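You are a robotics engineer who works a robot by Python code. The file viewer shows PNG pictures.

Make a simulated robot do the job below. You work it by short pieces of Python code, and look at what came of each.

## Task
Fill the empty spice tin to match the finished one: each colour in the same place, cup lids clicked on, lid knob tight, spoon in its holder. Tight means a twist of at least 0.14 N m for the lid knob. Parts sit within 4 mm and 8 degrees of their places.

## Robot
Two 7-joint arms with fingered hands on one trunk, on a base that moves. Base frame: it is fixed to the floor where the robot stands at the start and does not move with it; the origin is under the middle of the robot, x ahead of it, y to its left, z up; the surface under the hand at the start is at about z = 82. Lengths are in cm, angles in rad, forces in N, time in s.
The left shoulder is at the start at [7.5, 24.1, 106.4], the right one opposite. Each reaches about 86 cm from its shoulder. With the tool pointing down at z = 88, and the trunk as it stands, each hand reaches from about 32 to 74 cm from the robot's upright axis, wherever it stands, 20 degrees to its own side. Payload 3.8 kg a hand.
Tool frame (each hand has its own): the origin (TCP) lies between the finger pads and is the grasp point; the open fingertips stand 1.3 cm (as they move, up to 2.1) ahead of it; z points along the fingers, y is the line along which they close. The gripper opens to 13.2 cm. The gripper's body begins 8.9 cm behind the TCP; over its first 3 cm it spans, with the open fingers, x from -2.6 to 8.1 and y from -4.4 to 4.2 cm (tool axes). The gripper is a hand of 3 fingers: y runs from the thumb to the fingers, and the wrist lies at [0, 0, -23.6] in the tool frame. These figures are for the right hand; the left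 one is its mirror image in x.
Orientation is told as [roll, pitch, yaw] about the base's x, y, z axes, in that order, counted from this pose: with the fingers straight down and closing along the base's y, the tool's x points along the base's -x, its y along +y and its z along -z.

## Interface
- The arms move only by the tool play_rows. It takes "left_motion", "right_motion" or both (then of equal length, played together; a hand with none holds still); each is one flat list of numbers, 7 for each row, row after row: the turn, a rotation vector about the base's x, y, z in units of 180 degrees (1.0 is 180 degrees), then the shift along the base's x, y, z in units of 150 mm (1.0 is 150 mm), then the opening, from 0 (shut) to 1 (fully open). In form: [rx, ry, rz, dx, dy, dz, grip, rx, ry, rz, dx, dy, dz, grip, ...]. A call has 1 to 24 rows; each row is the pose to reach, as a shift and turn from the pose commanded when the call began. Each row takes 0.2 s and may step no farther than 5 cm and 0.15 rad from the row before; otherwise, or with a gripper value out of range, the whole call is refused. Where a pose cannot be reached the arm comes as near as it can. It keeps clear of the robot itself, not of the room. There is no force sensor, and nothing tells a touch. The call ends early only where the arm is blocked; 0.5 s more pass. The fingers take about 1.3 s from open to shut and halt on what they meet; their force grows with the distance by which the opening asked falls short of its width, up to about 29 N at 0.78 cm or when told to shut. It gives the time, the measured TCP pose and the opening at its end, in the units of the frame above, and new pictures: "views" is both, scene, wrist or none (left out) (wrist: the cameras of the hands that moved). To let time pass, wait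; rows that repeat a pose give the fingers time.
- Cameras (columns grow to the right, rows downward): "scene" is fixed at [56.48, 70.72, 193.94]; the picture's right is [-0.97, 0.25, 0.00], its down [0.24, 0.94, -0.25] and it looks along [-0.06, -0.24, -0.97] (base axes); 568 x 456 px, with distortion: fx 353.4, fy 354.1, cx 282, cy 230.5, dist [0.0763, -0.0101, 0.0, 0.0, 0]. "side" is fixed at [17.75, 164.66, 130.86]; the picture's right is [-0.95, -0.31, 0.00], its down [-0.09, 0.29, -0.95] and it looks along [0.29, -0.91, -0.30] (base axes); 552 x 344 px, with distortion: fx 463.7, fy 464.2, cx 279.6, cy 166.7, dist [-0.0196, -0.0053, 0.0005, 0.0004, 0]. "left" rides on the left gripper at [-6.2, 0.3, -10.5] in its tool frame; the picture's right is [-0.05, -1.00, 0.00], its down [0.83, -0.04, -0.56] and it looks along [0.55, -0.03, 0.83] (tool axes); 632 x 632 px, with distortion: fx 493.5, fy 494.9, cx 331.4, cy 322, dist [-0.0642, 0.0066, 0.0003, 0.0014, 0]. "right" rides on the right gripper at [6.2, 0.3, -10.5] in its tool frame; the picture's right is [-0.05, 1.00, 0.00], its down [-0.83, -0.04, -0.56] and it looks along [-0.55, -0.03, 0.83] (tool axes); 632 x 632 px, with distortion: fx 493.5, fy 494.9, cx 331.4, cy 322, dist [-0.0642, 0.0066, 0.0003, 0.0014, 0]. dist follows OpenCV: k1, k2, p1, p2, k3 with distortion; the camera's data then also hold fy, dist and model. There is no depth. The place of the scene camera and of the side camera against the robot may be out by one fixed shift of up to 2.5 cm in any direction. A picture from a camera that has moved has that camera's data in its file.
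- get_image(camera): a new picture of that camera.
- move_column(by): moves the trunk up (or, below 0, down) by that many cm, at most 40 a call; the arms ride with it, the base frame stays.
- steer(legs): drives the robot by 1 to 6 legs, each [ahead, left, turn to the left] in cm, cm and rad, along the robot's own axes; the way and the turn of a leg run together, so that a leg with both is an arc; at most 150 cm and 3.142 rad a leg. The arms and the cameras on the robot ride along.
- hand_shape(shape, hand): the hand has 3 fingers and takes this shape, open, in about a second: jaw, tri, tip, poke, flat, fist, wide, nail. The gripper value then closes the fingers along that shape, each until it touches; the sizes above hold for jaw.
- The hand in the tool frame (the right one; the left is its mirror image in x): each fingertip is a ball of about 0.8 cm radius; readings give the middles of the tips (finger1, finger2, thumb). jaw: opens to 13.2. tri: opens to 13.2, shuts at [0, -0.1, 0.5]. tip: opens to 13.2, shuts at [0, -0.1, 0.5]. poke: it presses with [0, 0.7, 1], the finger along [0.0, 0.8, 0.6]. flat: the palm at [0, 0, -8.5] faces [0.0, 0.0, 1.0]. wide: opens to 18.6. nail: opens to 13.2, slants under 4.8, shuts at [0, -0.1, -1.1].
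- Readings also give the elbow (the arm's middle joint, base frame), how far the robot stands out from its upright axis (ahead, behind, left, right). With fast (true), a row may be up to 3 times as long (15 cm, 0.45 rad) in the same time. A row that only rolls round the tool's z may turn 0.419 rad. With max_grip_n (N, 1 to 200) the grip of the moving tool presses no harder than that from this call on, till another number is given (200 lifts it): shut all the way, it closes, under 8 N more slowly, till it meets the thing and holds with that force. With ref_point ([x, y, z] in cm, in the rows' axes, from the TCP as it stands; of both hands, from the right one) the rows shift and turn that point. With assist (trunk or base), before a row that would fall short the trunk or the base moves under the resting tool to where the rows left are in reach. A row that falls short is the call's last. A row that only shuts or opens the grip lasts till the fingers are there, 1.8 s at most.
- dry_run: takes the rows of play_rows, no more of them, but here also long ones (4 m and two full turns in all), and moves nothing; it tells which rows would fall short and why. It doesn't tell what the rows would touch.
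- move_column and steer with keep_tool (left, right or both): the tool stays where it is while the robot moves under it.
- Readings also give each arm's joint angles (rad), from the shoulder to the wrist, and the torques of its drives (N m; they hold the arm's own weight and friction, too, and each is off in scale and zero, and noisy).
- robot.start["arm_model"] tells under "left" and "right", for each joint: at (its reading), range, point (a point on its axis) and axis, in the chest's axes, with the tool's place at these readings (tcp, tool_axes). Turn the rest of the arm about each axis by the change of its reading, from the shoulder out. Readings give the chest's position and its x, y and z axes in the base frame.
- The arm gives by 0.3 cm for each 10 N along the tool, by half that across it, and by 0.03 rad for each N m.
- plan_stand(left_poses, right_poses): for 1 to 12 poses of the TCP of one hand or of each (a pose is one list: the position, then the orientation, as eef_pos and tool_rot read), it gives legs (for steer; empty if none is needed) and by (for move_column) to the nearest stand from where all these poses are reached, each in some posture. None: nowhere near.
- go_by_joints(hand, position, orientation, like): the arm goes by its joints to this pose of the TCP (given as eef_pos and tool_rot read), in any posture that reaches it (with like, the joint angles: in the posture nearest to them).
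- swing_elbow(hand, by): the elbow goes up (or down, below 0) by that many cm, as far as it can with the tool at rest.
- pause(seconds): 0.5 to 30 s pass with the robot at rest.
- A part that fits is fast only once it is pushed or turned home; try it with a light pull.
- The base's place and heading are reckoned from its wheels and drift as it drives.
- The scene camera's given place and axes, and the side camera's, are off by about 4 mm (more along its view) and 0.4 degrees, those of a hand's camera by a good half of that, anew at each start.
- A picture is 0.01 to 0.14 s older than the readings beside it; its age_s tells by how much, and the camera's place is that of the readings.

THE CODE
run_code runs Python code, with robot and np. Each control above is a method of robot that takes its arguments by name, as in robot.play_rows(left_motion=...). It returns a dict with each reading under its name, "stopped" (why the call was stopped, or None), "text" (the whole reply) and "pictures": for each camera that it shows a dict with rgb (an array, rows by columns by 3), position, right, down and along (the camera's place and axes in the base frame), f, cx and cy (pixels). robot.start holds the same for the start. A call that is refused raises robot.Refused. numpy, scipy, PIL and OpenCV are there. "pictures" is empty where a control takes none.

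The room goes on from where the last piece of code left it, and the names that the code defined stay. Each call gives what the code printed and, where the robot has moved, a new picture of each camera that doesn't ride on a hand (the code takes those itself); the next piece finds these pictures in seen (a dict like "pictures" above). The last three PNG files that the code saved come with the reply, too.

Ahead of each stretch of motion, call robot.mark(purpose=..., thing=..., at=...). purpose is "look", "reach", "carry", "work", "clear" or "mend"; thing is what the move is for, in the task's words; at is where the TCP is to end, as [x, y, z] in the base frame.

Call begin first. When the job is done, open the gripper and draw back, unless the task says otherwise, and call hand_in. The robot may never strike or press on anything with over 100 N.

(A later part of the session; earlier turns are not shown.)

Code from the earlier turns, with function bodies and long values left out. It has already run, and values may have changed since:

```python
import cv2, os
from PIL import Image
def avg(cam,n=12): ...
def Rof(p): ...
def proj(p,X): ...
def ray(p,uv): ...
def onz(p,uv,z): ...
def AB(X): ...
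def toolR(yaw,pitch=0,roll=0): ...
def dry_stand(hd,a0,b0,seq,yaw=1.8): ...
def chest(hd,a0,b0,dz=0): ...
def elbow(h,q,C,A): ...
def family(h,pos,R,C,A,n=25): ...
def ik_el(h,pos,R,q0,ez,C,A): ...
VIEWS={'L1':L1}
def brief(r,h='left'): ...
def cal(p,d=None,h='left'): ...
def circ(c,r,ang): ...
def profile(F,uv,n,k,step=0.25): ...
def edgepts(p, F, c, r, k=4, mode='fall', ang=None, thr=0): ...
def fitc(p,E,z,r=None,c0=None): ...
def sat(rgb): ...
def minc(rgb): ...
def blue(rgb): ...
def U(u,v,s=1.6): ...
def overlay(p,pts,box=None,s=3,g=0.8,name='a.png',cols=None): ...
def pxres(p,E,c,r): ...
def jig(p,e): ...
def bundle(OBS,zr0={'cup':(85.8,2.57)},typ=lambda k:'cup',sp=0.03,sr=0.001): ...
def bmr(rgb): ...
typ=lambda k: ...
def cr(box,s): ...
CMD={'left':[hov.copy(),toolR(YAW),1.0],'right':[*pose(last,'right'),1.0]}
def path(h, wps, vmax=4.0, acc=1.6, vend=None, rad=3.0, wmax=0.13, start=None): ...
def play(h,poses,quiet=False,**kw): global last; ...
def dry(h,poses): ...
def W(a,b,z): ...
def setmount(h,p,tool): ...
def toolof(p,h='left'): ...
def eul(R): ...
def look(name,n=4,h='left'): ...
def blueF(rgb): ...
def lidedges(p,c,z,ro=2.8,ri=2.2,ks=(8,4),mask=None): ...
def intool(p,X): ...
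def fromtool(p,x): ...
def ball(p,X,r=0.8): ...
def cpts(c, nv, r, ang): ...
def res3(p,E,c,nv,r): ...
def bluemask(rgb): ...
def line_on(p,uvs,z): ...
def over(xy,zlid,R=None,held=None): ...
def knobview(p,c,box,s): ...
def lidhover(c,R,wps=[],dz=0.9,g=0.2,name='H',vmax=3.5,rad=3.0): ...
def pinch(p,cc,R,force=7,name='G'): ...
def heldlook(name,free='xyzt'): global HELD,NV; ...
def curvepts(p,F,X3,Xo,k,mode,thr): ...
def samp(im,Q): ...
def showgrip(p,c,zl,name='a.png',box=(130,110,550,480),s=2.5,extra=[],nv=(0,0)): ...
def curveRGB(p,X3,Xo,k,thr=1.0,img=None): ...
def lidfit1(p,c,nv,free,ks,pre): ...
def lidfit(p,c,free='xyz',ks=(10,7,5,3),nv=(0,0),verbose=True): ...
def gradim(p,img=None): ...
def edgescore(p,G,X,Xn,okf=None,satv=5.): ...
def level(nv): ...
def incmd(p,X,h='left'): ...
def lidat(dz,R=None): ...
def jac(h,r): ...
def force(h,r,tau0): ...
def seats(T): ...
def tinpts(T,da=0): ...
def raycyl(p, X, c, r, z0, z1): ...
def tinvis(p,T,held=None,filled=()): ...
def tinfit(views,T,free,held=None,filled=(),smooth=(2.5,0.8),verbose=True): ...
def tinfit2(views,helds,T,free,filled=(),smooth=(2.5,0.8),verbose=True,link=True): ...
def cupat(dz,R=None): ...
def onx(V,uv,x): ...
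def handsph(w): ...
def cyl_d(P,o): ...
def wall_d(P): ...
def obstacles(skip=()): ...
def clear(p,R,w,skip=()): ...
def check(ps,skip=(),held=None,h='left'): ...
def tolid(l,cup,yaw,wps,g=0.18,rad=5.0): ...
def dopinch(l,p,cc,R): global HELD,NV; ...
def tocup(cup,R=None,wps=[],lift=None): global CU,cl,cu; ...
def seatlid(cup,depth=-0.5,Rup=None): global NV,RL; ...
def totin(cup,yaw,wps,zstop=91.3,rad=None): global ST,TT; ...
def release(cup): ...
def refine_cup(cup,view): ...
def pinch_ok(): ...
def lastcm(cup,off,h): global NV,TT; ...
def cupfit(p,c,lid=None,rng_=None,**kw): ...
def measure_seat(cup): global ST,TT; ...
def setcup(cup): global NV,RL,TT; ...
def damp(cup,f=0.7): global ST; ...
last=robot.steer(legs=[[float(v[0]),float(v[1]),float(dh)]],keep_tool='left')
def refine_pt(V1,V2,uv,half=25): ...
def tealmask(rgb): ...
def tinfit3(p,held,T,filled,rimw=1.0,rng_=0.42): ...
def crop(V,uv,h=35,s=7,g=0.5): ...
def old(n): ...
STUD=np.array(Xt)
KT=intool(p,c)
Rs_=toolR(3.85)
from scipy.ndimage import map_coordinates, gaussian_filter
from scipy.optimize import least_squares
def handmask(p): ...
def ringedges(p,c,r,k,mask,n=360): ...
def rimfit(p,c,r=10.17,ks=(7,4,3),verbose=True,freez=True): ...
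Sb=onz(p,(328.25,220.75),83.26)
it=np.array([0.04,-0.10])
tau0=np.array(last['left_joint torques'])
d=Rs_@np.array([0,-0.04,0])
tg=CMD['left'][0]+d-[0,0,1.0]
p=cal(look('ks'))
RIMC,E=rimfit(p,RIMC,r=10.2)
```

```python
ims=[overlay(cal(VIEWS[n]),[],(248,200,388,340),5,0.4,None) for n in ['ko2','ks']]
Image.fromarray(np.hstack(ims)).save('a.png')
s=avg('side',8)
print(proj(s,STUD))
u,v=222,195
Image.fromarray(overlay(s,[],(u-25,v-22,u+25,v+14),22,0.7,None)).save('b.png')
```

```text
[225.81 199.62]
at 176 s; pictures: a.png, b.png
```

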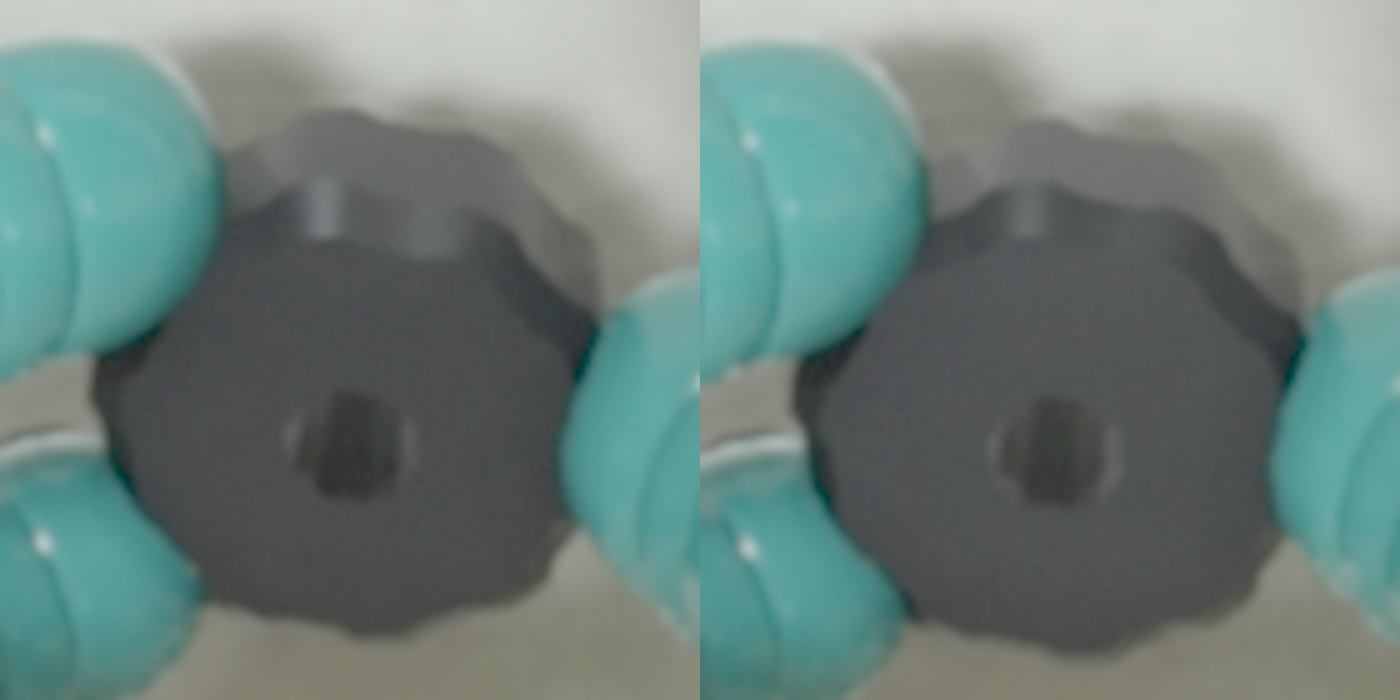

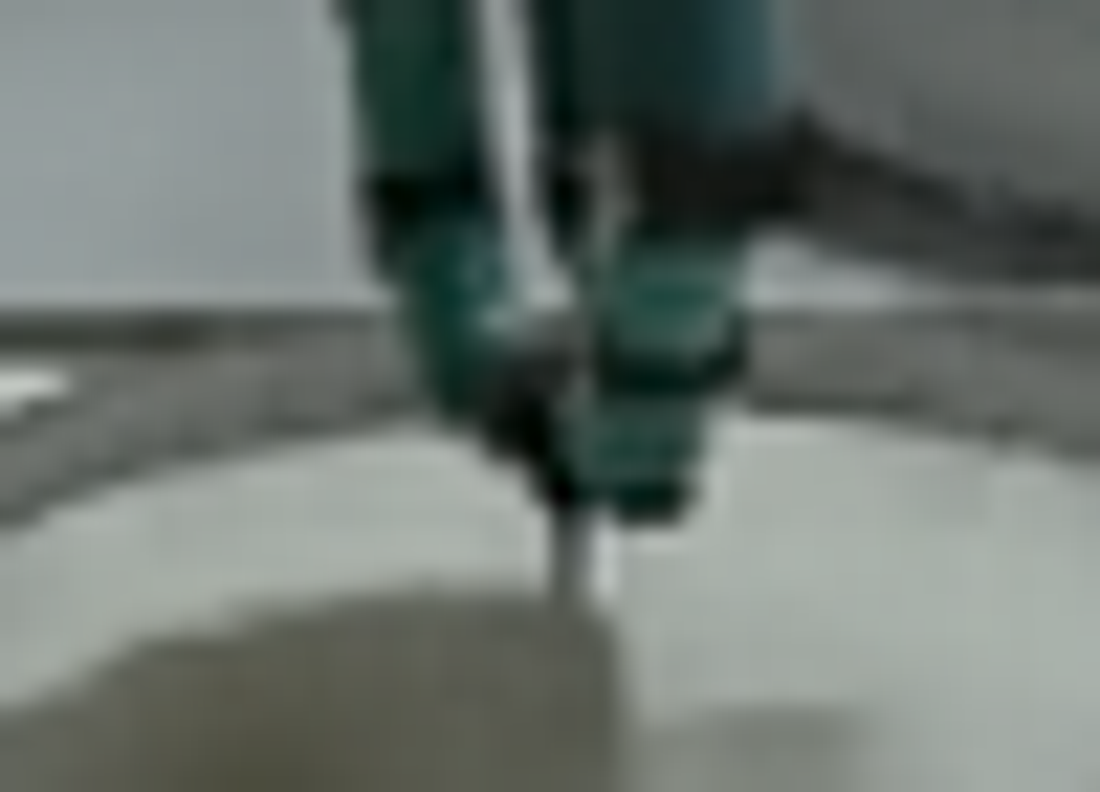

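```python
from scipy.optimize import minimize
tK=np.linspace(0,2*np.pi,240,endpoint=False)
def knobpts(c,nv,ph,S,t=tK):
    # c: top centre (world), nv: tilt of the axis (x,y), S: shape
    R1,A,sc,hc,hb,rh=S
    n=np.array([nv[0],nv[1],np.sqrt(1-nv[0]**2-nv[1]**2)]); e1=np.cross([0,1,0],n); e1/=np.linalg.norm(e1); e2=np.cross(n,e1)
    r=R1+A*np.cos(10*(t-ph)); D=np.cos(t)[:,None]*e1+np.sin(t)[:,None]*e2
    return [c+D*(r-sc)[:,None], c+D*r[:,None]-n*hc, c+D*r[:,None]-n*hb, c+D*rh],D,n
def knobscore(p,G,m,c,nv,ph,S,show=False):
    P,D,n=knobpts(c,nv,ph,S); Pn,_,_=knobpts(c,nv,ph,S,tK+1e-3); v=p['position']-c; v-=n*(v@n); v/=np.linalg.norm(v); fac=D@v
    tot=0; out=[]
    for i,(X_,Xn) in enumerate(zip(P,Pn)):
        w=[np.where(fac>-0.3,1,0.3),np.ones(len(tK)),(fac>0.45)*1.5,np.ones(len(tK))*0.3][i]
        uv=proj(p,X_); w=w*(1-m[np.clip(uv[:,1].astype(int),0,631),np.clip(uv[:,0].astype(int),0,631)])
        tot+=(edgescore(p,G,X_,Xn,satv=1.5)*w).sum(); out.append(uv[w>0])
    return out if show else tot
def kprep(p,sig=1.0):
    g=255*(p['rgb'].astype(float)/255)**0.5
    gx=gaussian_filter(g,(sig,sig,0),order=(0,1,0)); gy=gaussian_filter(g,(sig,sig,0),order=(1,0,0))
    G=[(gx*gx).sum(2),(gx*gy).sum(2),(gy*gy).sum(2)]
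    m=cv2.dilate(tealmask(p['rgb']).astype(np.uint8),np.ones((5,5),np.uint8))
    return G,m
ph_=cal(VIEWS['kh']); G,m=kprep(ph_); c0=onz(ph_,(328.1,277.6),83.85)
S0k=np.array([1.27,0.045,0.13,0.2,1.1,0.3])
best=max([(knobscore(ph_,G,m,c0,(0,0),f,S0k),f) for f in np.linspace(0,0.628,20)]); print(best)
s=minimize(lambda v:-knobscore(ph_,G,m,np.r_[v[:2],83.85],(0,0),v[2],v[3:]),np.r_[c0[:2],best[1],S0k],method='Nelder-Mead',options=dict(initial_simplex=np.r_[c0[:2],best[1],S0k]+np.vstack([np.zeros(9),np.eye(9)*0.04]),maxfev=3000,xatol=1e-3,fatol=0.05))
print(s.x,s.fun); SK=s.x[3:]
ims=[overlay(ph_,knobscore(ph_,G,m,np.r_[s.x[:2],83.85],(0,0),s.x[2],SK,True),(258,195,398,335),4,0.4,None)]
def knobfit(p,ct,nv0=(0,0),ph0=None):
    G,m=kprep(p); T,R=p['tool']; c0=T+R@np.asarray(ct)
    res=[]
    for nv in [np.array(nv0,float)+d for d in [(0,0),(.05,0),(-.05,0),(0,.05),(0,-.05)]]:
        f=max([(knobscore(p,G,m,c0,nv,f,SK),f) for f in np.linspace(0,0.628,16)])[1]
        x0=np.r_[c0,nv,f]; v=c0-p['position']; v/=np.linalg.norm(v)
        sx=np.vstack([np.zeros(6),np.diag([.04,.04,.04,.04,.04,.04])]); sx[3,:3]=v*0.15
        s=minimize(lambda v:-knobscore(p,G,m,v[:3],v[3:5],v[5],SK),x0,method='Nelder-Mead',options=dict(initial_simplex=x0+sx,maxfev=1200,xatol=1e-3,fatol=0.05)); res.append((s.fun,s.x))
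    f,x=min(res,key=lambda r:r[0]); n=np.array([x[3],x[4],np.sqrt(1-x[3]**2-x[4]**2)])
    print('knob top',intool(p,x[:3]).round(3),'bottom',intool(p,x[:3]-1.6*n).round(3),'up in tool',(n@R).round(3),'world tilt',x[3:5].round(3),'ph',round(x[5],3),'score',round(-f))
    return x,overlay(p,knobscore(p,G,m,x[:3],x[3:5],x[5],SK,True),(248,200,388,340),4,0.4,None)
for n in ['kg','ko2','ks']:
    x,im=knobfit(cal(VIEWS[n]),KT); ims.append(im)
Image.fromarray(np.vstack([np.hstack(ims[:2]),np.hstack(ims[2:])])).save('a.png')
```

```text
(np.float64(920.0860328366111), np.float64(0.5288421052631579))
[64.5  79.91  0.54  1.34  0.04  0.18  0.23  1.16  0.31] -1344.1349616954506
knob top [0.17 0.16 0.52] bottom [0.15 0.05 2.12] up in tool [ 0.01  0.07 -1.  ] world tilt [-0.01 -0.06] ph 0.491 score 887
knob top [0.16 0.13 0.48] bottom [0.15 0.06 2.08] up in tool [ 0.01  0.05 -1.  ] world tilt [ 0.03 -0.02] ph 0.259 score 763
knob top [0.14 0.12 0.38] bottom [0.23 0.04 1.97] up in tool [-0.06  0.04 -1.  ] world tilt [-0.02 -0.06] ph 0.247 score 743
at 176 s; pictures: a.png
```

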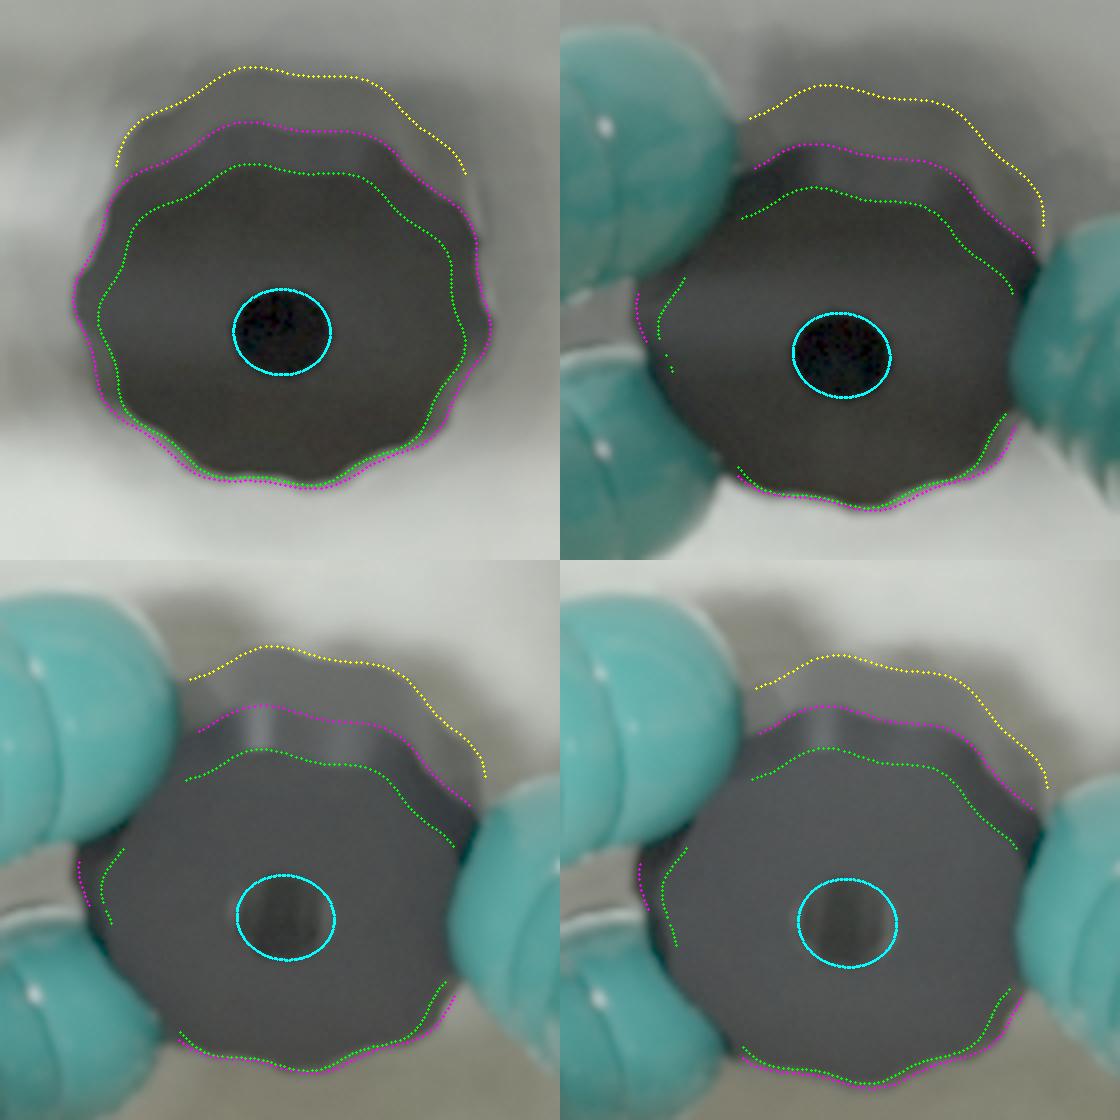

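```python
YAW=3.85
def screw(dyaw,dz=0,dshift=(0,0),ax=(0.08,0.08),step=0.14,quiet=False):
    global YAW
    p0,R0_,g=CMD['left']; C=p0+R0_@np.r_[ax,0]; n=int(np.ceil(abs(dyaw)/step-1e-6)); ps=[]; sh=R0_@np.r_[dshift,0]
    for i in range(1,n+1):
        s=i/n; R=toolR(YAW+dyaw*s); ps.append((C+sh*min(1,i/3)-R@np.r_[ax,0]+[0,0,dz*s],R,g))
    play('left',ps,quiet=quiet); YAW+=dyaw
    r=last; dy=(r['left_tool_rot'][2]-YAW+np.pi)%(2*np.pi)-np.pi
    print('yaw',round(YAW,3),'yaw err',round(dy,4),'F',force('left',r,tau0),'t7',r['left_joint torques'][6])
robot.mark(purpose='work',thing='lid knob',at=[float(v) for v in CMD['left'][0]])
screw(-1.5,dz=0.1,dshift=(0.08,-0.03))
p=cal(look('kt1'))
RIMC,E=rimfit(p,RIMC,r=10.2)
x,im=knobfit(p,(0.15,0.12,0.4)); Image.fromarray(im).save('a.png')
overlay(p,[E],None,2,0.7,'b.png');
```

```text
t 178.1 AB [82.41 32.41 85.95] rot [0.005, 0.003, 2.345] w 2.11 q [ 1.66  1.57 -1.23  1.35 -1.4   1.49  1.41] elb [ 62.82  55.2  111.5 ] tq [11.38  6.67  6.81  0.05 -0.01  0.03 -0.01] tips [[-1.17, 1.63, 0.42], [1.15, 1.79, 0.55], [0.07, -1.7, 0.27]]  
   err [ 0.1  -0.04  0.06]
yaw 2.35 yaw err -0.005 F [0.13 0.52 2.57] t7 -0.01
kt1 tool [82.35 32.48 85.93] [0.0055, 0.0046, 2.3466] err [0.04 0.03 0.04] 1
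rim [82.39 32.34 83.36] tool [0.13 0.02 2.56] n 53 med 0.0012
knob top [0.2  0.15 0.57] bottom [0.23 0.03 2.16] up in tool [-0.02  0.08 -1.  ] world tilt [-0.07 -0.03] ph 0.027 score 920
at 178 s; pictures: scene, side, a.png, b.png
```

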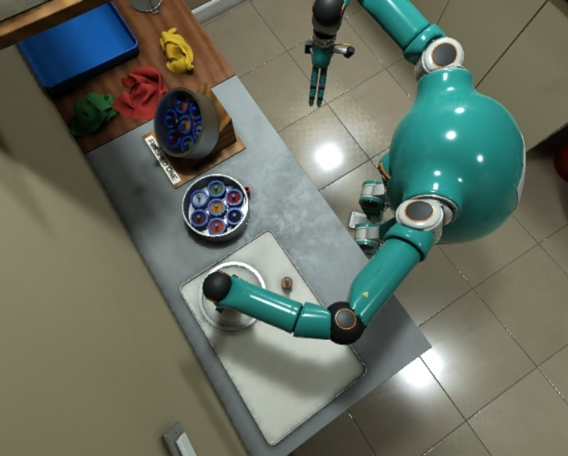

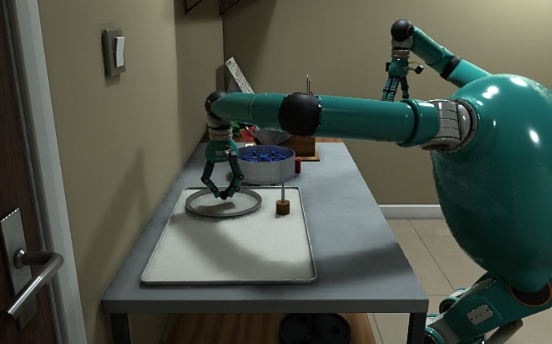

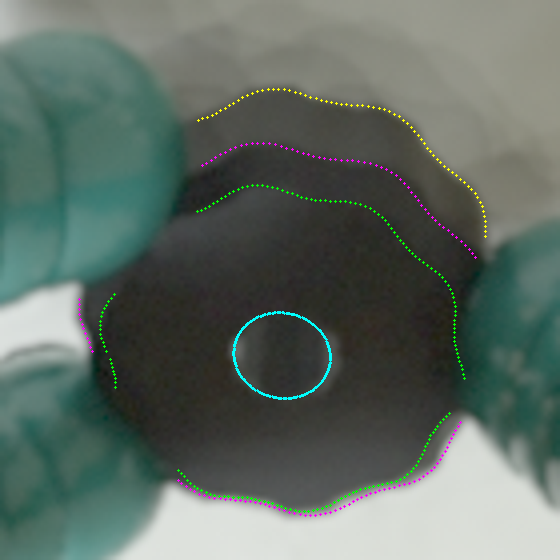

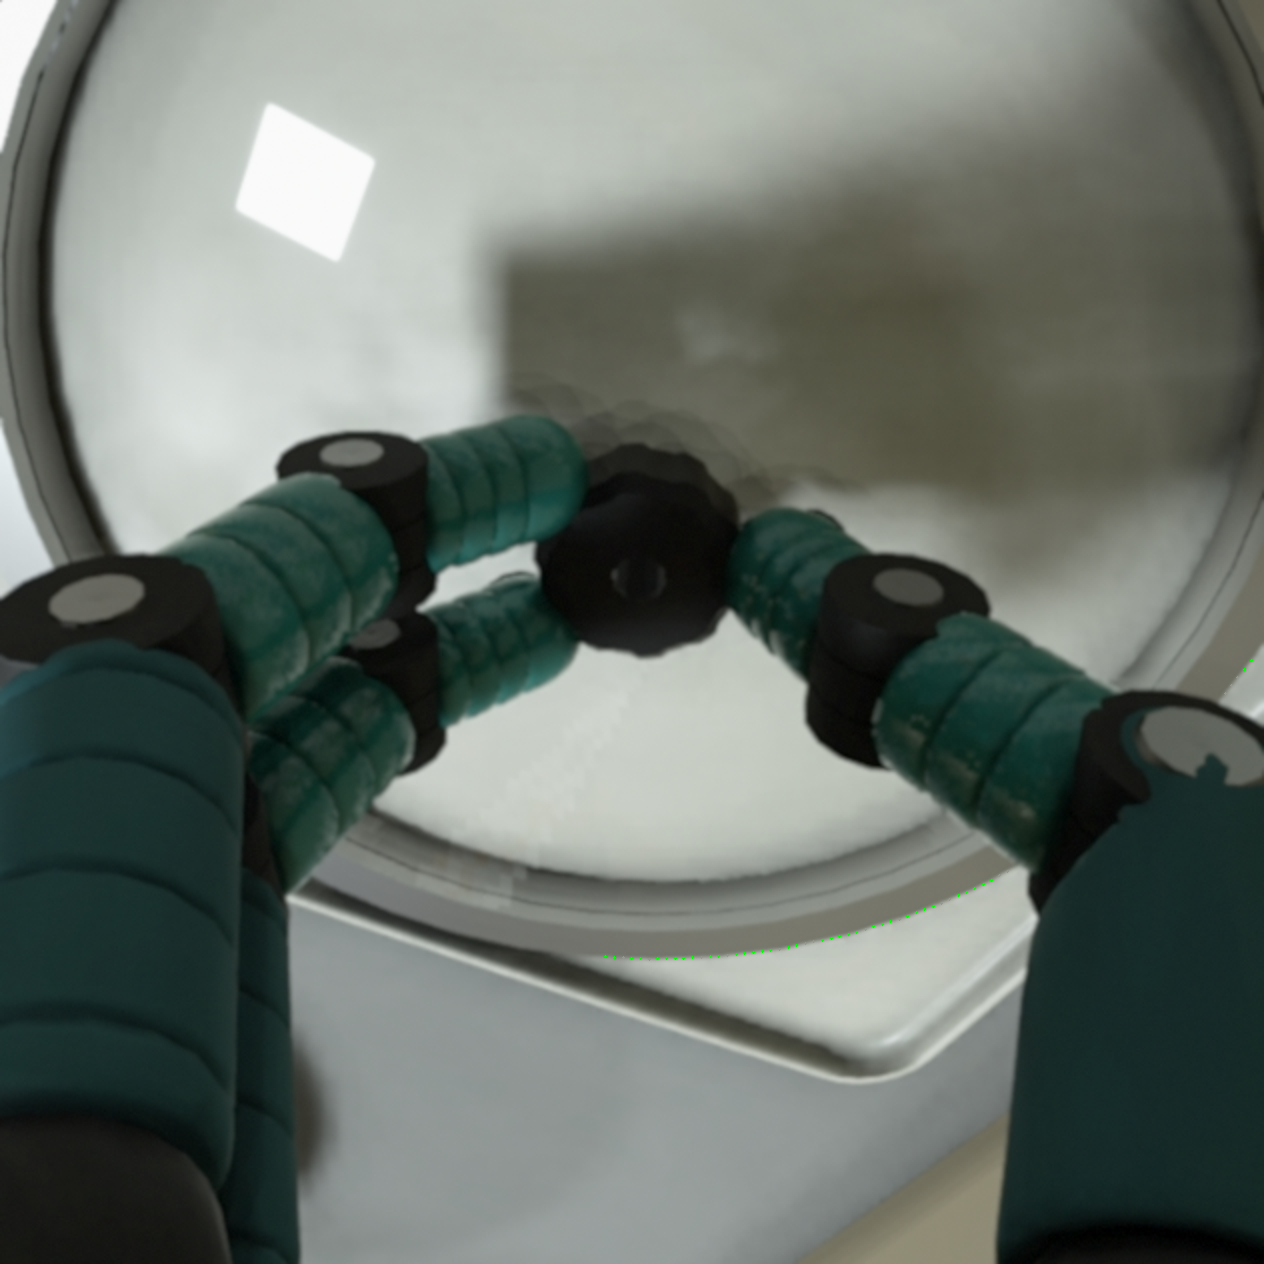

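```python
tau1=np.array(last['left_joint torques'])
p0,R_,g=CMD['left']
robot.mark(purpose='work',thing='lid knob',at=[float(v) for v in p0-[0,0,0.7]])
ps=[(p0-[0,0,0.3],R_,0),(p0-[0,0,0.6],R_,0)]
ax=np.array([0.06,0.06,0]); C=p0+R_@ax
for i in range(1,8):
    R=toolR(YAW-0.14*i); ps.append((C-R@ax-[0,0,0.6+0.015*i],R,0))
play('left',ps); YAW-=0.98
print('F',force('left',last,tau0), 'yaw',YAW)
p=cal(look('kt2'))
RIMC,E=rimfit(p,RIMC,r=10.2)
x,im=knobfit(p,(0.15,0.12,0.45)); Image.fromarray(im).save('a.png')
overlay(p,[E],None,2,0.7,'b.png');
```

```text
t 180.3 AB [82.4  32.22 85.79] rot [-0.002, 0.005, 1.368] w 2.13 q [ 1.66  1.57 -1.23  1.34 -1.41  1.49  0.43] elb [ 63.13  55.15 111.71] tq [ 7.46  5.69  3.3   0.77 -0.02  0.14 -0.03] tips [[-1.18, 1.54, 0.4], [1.16, 1.69, 0.43], [0.07, -1.7, 0.27]]  
   err [ 0.03 -0.17  0.61]
F [-0.31  1.2  -6.32] yaw 1.37
kt2 tool [82.42 32.25 85.67] [-0.0019, 0.0044, 1.3678] err [ 0.05 -0.15  0.48] 1
rim [82.33 32.27 83.31] tool [0.01 0.09 2.36] n 47 med 0.0074
knob top [0.17 0.1  0.39] bottom [0.22 0.06 1.99] up in tool [-0.04  0.03 -1.  ] world tilt [-0.02  0.04] ph 0.288 score 1245
at 180 s; pictures: scene, side, a.png, b.png
```

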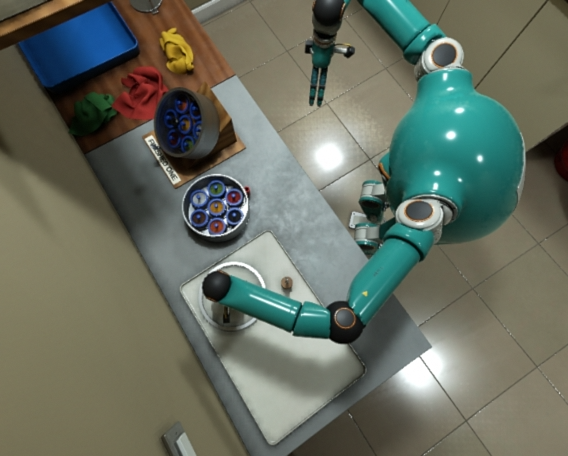

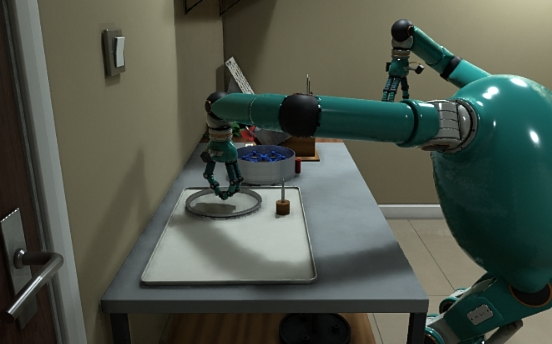

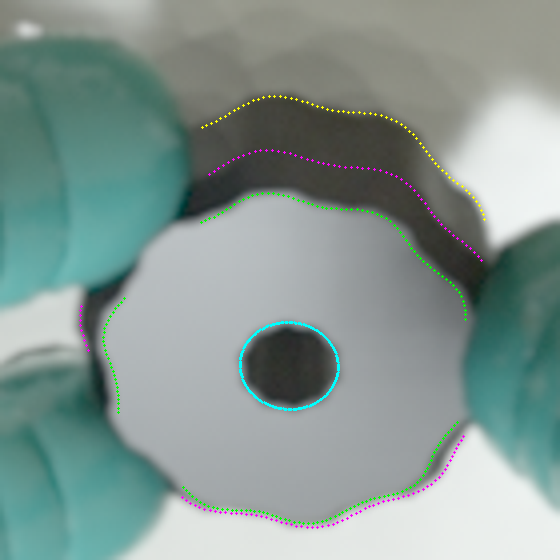

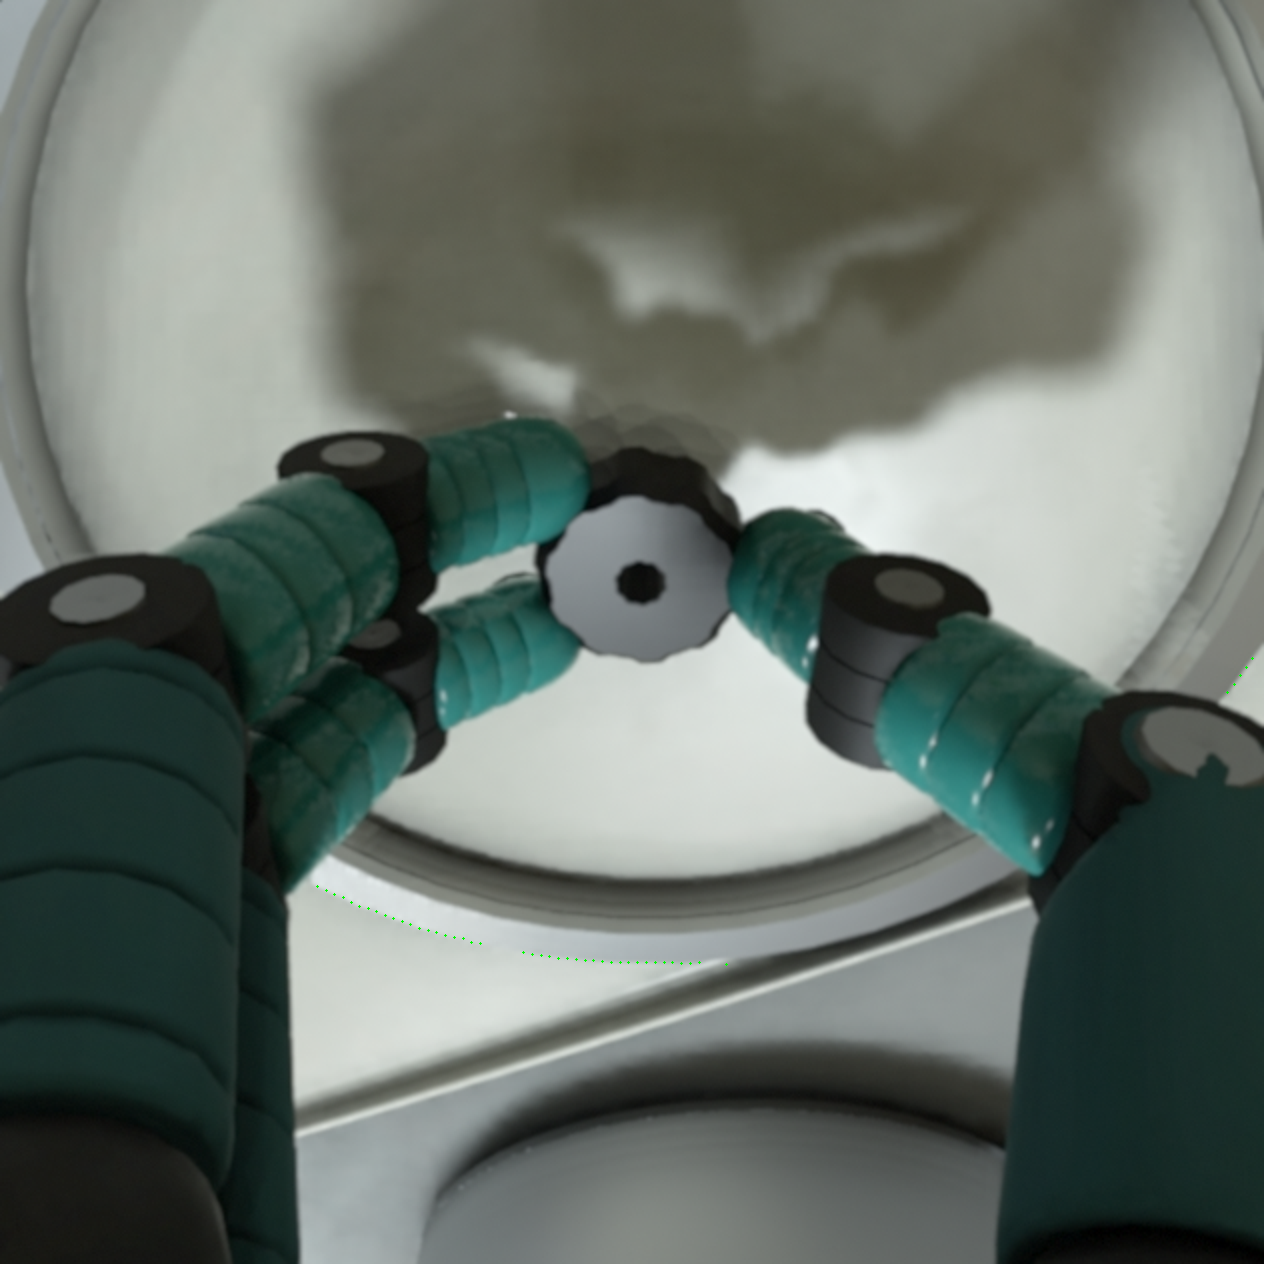

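```python
def kstate(name):
    global RIMC
    p=cal(look(name)); RIMC,E=rimfit(p,RIMC,r=10.2); x,im=knobfit(p,(0.17,0.11,0.42))
    print('   knob top over rim',round(x[2]-RIMC[2],3)); return p,im
robot.mark(purpose='work',thing='lid knob',at=[float(v) for v in CMD['left'][0]])
for i in range(3):
    screw(-1.1,dz=-0.06,ax=(0.03,0.06))
    p,im=kstate('kt3_%d'%i)
    dy=(last['left_tool_rot'][2]-YAW+np.pi)%(2*np.pi)-np.pi
    if abs(last['left_joint torques'][6])>0.18: break
print([l for l in last['text'].split('\n') if 'allow' in l])
overlay(p,[],None,2,0.7,'b.png');
```

```text
t 182.3 AB [82.38 32.15 85.86] rot [-0.001, -0.007, 0.269] w 2.13 q [ 1.61  1.56 -1.17  1.35 -1.43  1.5  -0.65] elb [ 63.09  55.08 110.64] tq [ 7.14  6.1   2.91  0.12 -0.4   0.2   0.05] tips [[-1.18, 1.54, 0.4], [1.16, 1.69, 0.43], [0.07, -1.7, 0.27]]  
   err [ 0.05 -0.19  0.74]
yaw 0.27 yaw err -0.001 F [ 0.52  2.61 -6.77] t7 0.05
kt3_0 tool [82.23 32.16 85.69] [0.0003, -0.0043, 0.2679] err [-0.1  -0.18  0.57] 2
rim [82.18 32.22 83.35] tool [0.06 0.05 2.35] n 82 med 0.0003
knob top [0.18 0.08 0.41] bottom [0.25 0.03 2.  ] up in tool [-0.04  0.04 -1.  ] world tilt [0.03 0.04] ph 0.426 score 1117
   knob top over rim 1.94
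t 184.4 AB [82.04 32.25 85.78] rot [0.003, -0.006, -0.834] w 2.13 q [ 1.6   1.56 -1.15  1.36 -1.44  1.5  -1.75] elb [ 63.11  55.18 111.02] tq [ 7.79  5.78  2.8  -0.96 -0.6   0.04 -0.05] tips [[-1.18, 1.54, 0.4], [1.16, 1.69, 0.43], [-0.01, -1.82, 0.26]]  
   err [-0.22 -0.1   0.72]
yaw -0.83 yaw err -0.004 F [ 1.77  2.73 -6.64] t7 -0.05
kt3_1 tool [82.08 32.26 85.73] [0.0037, -0.0045, -0.8359] err [-0.18 -0.09  0.67] 1
rim [82.06 32.35 83.39] tool [0.1  0.01 2.34] n 78 med 0.0006
knob top [0.09 0.11 0.25] bottom [ 0.14 -0.    1.85] up in tool [-0.03  0.07 -1.  ] world tilt [0.07 0.03] ph 0.542 score 852
   knob top over rim 2.093
t 186.3 AB [82.12 32.39 85.74] rot [0.01, 0.003, -1.93] w 2.13 q [ 1.58  1.56 -1.13  1.36 -1.44  1.5  -2.85] elb [ 63.02  55.31 110.83] tq [ 8.54  5.27  2.96  0.04 -0.35 -0.19 -0.05] tips [[-1.18, 1.54, 0.4], [1.16, 1.69, 0.43], [-0.01, -1.82, 0.26]]  
   err [-0.12 -0.02  0.74]
yaw -1.93 yaw err 0.0 F [ 1.78  1.24 -6.25] t7 -0.05
kt3_2 tool [82.08 32.35 85.73] [0.0103, 0.0013, -1.9311] err [-0.16 -0.07  0.72] 0
rim [82.25 32.51 83.29] tool [0.23 0.01 2.43] n 78 med 0.0103
knob top [0.14 0.09 0.35] bottom [0.17 0.01 1.95] up in tool [-0.02  0.05 -1.  ] world tilt [ 0.03 -0.03] ph 0.089 score 769
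   knob top over rim 2.08
["left joints allow a turn about the tool's z of: [0.0, -5.76]"]
at 186 s; pictures: scene, side, b.png
```

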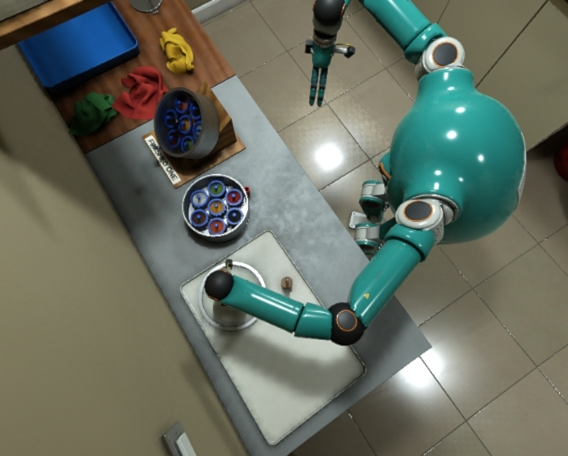

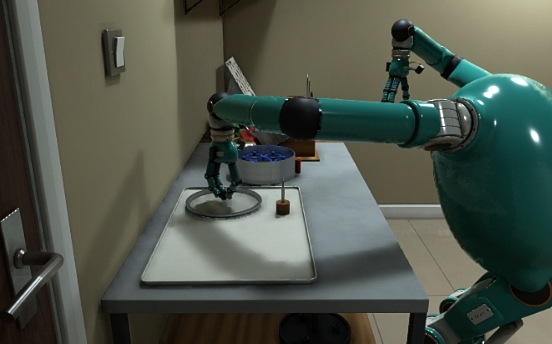

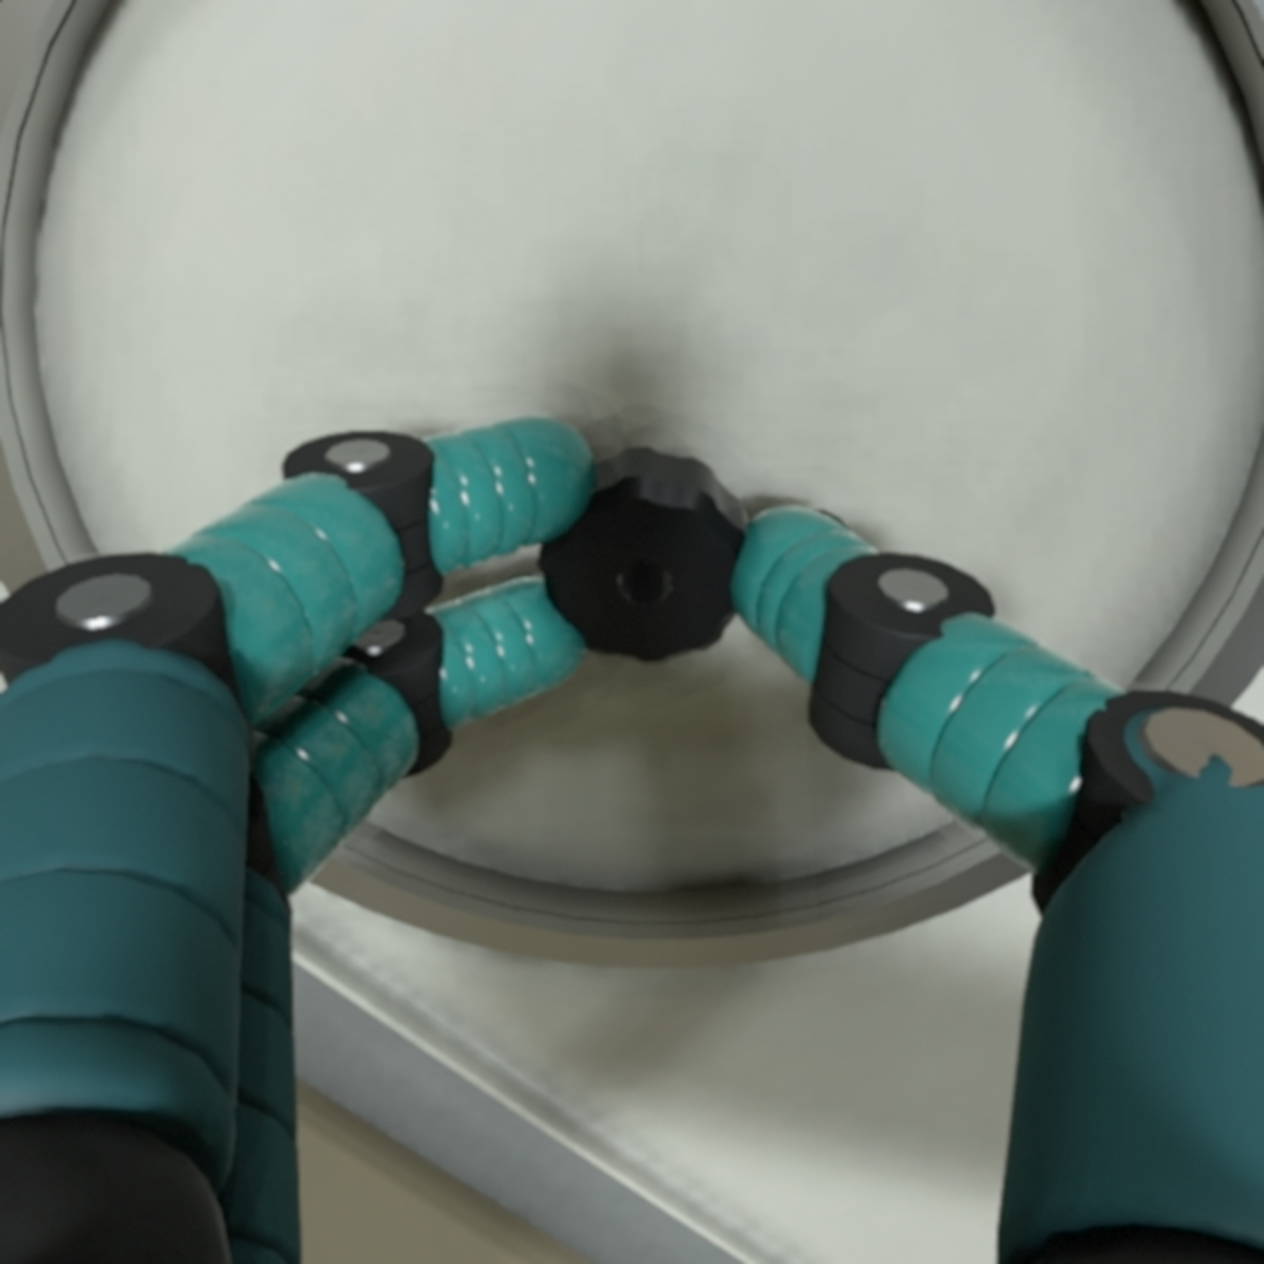

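```python
def valley(p,P3,k,mask):
    uv=proj(p,P3); Y=(P3-p['position'])@Rof(p).T
    tt=np.roll(uv,-1,0)-np.roll(uv,1,0); nn=np.stack([tt[:,1],-tt[:,0]],1); nn/=np.linalg.norm(nn,axis=1)[:,None]
    g=gaussian_filter(np.log(p['rgb'].astype(float).mean(2)+5),0.7); s=np.arange(-k-2,k+2.01,0.25); E=[]
    for u,v,y in zip(uv,nn,Y):
        if y[2]<1 or abs(y[0]/y[2])>0.8 or abs(y[1]/y[2])>0.8: continue
        P=u+s[:,None]*v
        if P.min()<1 or P.max()>630 or mask[P[:,1].astype(int),P[:,0].astype(int)].any(): continue
        pr=map_coordinates(g,[P[:,1],P[:,0]],order=3,prefilter=False)
        d=np.minimum(pr[:-16],pr[16:])-pr[8:-8]; i=d.argmax()
        if 0<i<len(d)-1 and d[i]>0.012: E.append(P[i+8])
    return np.array(E)
def ring3(c,nv,r,t=np.linspace(0,2*np.pi,480,endpoint=False)):
    P=circ(c,r,t); P[:,2]-=(P[:,0]-c[0])*nv[0]+(P[:,1]-c[1])*nv[1]; return P
def onplane(p,E,c,nv):
    n=np.r_[nv,1.]; d=ray(p,E); t=((c-p['position'])@n)/(d@n); return p['position']+d*t[:,None]
def linefit(p,c,r=9.15,tilt=False,ks=(6,3,2),nv=(0,0),verbose=True):
    m=cv2.dilate(tealmask(p['rgb']).astype(np.uint8),np.ones((7,7),np.uint8))>0; v=np.r_[c,nv]
    for k in ks:
        E=valley(p,ring3(v[:3],v[3:],r),k,m)
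        f=lambda v:np.r_[np.linalg.norm(onplane(p,E,v[:3],v[3:])-v[:3],axis=1)-r,(v[3:]-nv)*(0.01 if tilt else 100)]
        s=least_squares(f,v,loss='cauchy',f_scale=0.02); v=s.x
    if verbose: print('line',AB(v[:3]),'tool',intool(p,v[:3]).round(3).tolist(),'tilt',v[3:].round(4).tolist(),'n',len(E),'med',np.median(abs(s.fun)).round(4))
    return v,E
ims=[]
for n in ['ko','ko2','ks','kt1','kt2','kt3_0','kt3_1','kt3_2']:
    p=cal(VIEWS[n]); c,_=rimfit(p,RIMC,r=10.2,verbose=False,ks=(12,7,4,3)); print(n,end=' ')
    v,E=linefit(p,c-[0,0,0.35],r=9.2); print('    ',end=''); v,E=linefit(p,v[:3],r=9.2,tilt=True,ks=(2,2))
    ims.append(overlay(p,[E],(0,0,632,520),0.8,0.7,None))
Image.fromarray(np.vstack([np.hstack(ims[:3]),np.hstack(ims[3:6]),np.hstack(ims[5:8])])).save('a.png')
x,im=knobfit(cal(VIEWS['kh']),(0,-0.1,0.75))
s=avg('side',8); u,v=222,197
Image.fromarray(overlay(s,[],(u-25,v-22,u+25,v+14),22,0.7,None)).save('b.png')
```

```text
ko line [82.3  32.25 83.2 ] tool [-0.003, -0.116, 4.933] tilt [0.0, 0.0] n 245 med 0.0086
    line [82.31 32.26 83.2 ] tool [0.011, -0.118, 4.929] tilt [0.0016, 0.0019] n 246 med 0.0088
ko2 line [82.33 32.2  83.12] tool [0.141, 0.084, 3.814] tilt [-0.0, 0.0] n 251 med 0.0093
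    line [82.33 32.2  83.12] tool [0.144, 0.079, 3.813] tilt [-0.0001, 0.0009] n 249 med 0.0082
ks line [82.43 32.26 83.11] tool [0.228, 0.039, 3.409] tilt [0.0, 0.0] n 227 med 0.0101
    line [82.45 32.26 83.11] tool [0.24, 0.044, 3.406] tilt [0.0019, 0.0003] n 226 med 0.0091
kt1 line [82.3  32.4  83.14] tool [0.04, 0.07, 2.786] tilt [-0.0, -0.0061] n 182 med 0.0103
    line [82.28 32.41 83.14] tool [0.026, 0.083, 2.79] tilt [-0.0027, -0.0061] n 181 med 0.0073
kt2 line [82.37 32.31 83.  ] tool [-0.038, 0.078, 2.667] tilt [-0.0, -0.0] n 80 med 0.0119
    line [82.33 32.3  83.01] tool [-0.009, 0.105, 2.657] tilt [-0.0046, -0.0038] n 75 med 0.0089
kt3_0 line [82.22 32.25 83.05] tool [0.025, 0.087, 2.647] tilt [-0.0, 0.0] n 141 med 0.0088
    line [82.2  32.27 83.05] tool [0.05, 0.106, 2.646] tilt [-0.0029, 0.0018] n 140 med 0.0079
kt3_1 line [82.13 32.32 83.13] tool [0.042, 0.064, 2.6] tilt [0.0001, 0.0041] n 171 med 0.0099
    line [82.16 32.3  83.12] tool [0.018, 0.077, 2.61] tilt [0.0039, 0.0029] n 171 med 0.0093
kt3_2 line [82.1  32.32 83.15] tool [-0.009, 0.012, 2.578] tilt [0.0, 0.0001] n 172 med 0.0121
    line [82.13 32.36 83.16] tool [0.041, 0.012, 2.568] tilt [0.0017, 0.006] n 174 med 0.0101
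knob top [-0.04 -0.1   0.73] bottom [-0.05 -0.1   2.33] up in tool [ 0.01  0.01 -1.  ] world tilt [0.01 0.  ] ph 0.54 score 1347
at 186 s; pictures: a.png, b.png
```

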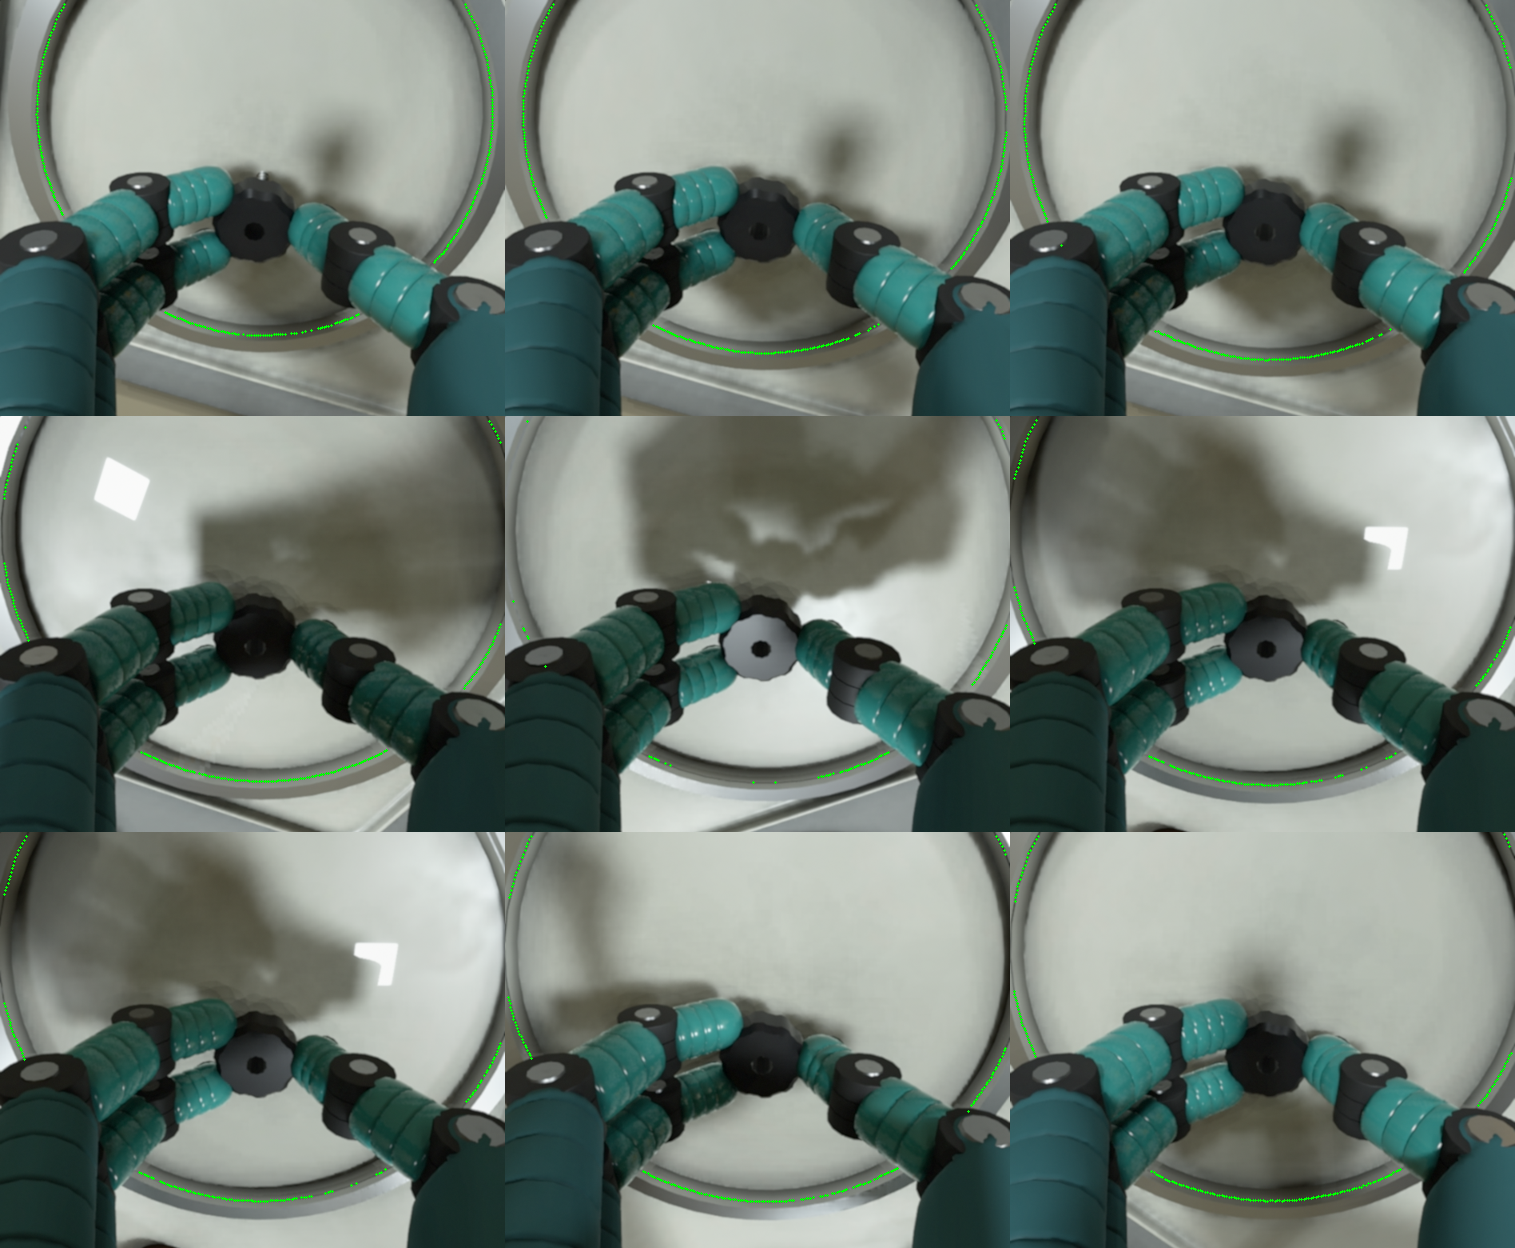

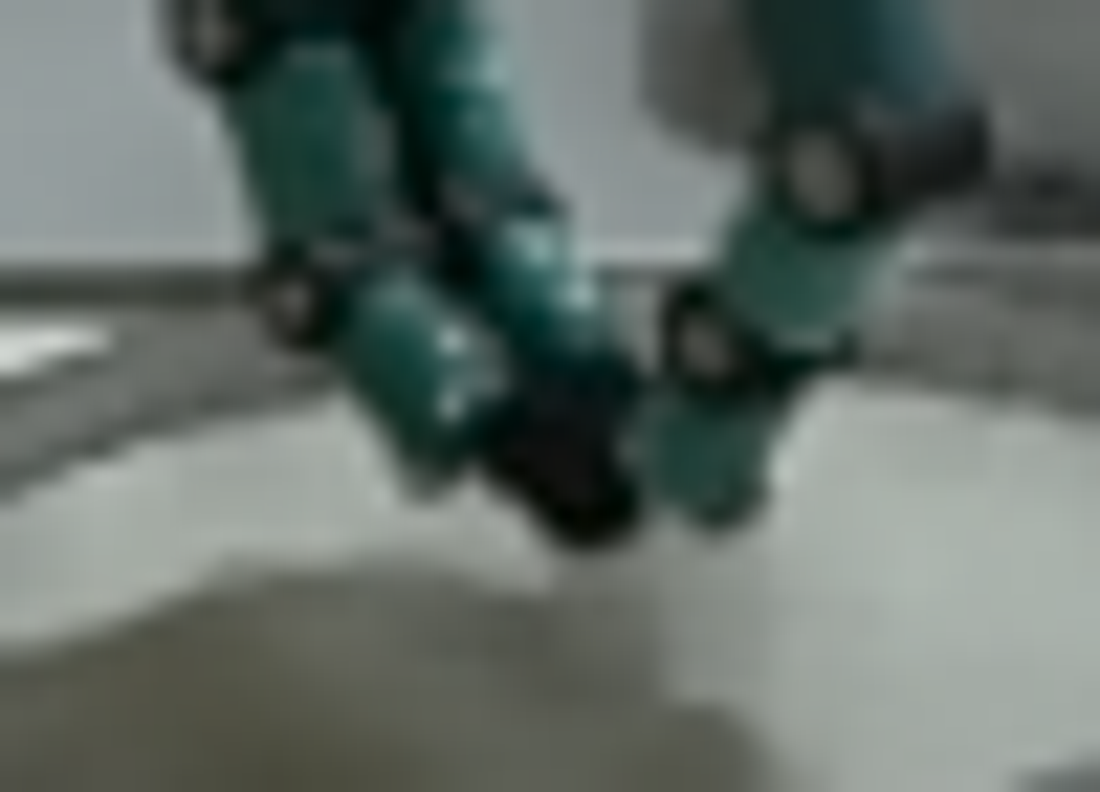

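```python
p=cal(VIEWS['kt3_2'])
p0,R_,g=CMD['left']
pz=p0.copy(); pz[2]=85.5
pz[:2]+= (W(82.12,32.35,0)[:2]-p0[:2])*0.5
robot.mark(purpose='work',thing='lid knob',at=[float(v) for v in pz])
ps=[(pz,R_,0.0),(pz,R_,0.33)]
steps=[0.2,0.35]+[0.41]*11+[0.35,0.25]
y=YAW
for s_ in steps:
    y+=s_; ps.append((pz,toolR(y),0.33))
print(y,len(ps))
```

```text
3.7299999999999995 17
at 186 s; pictures: none, as the robot has not moved
```

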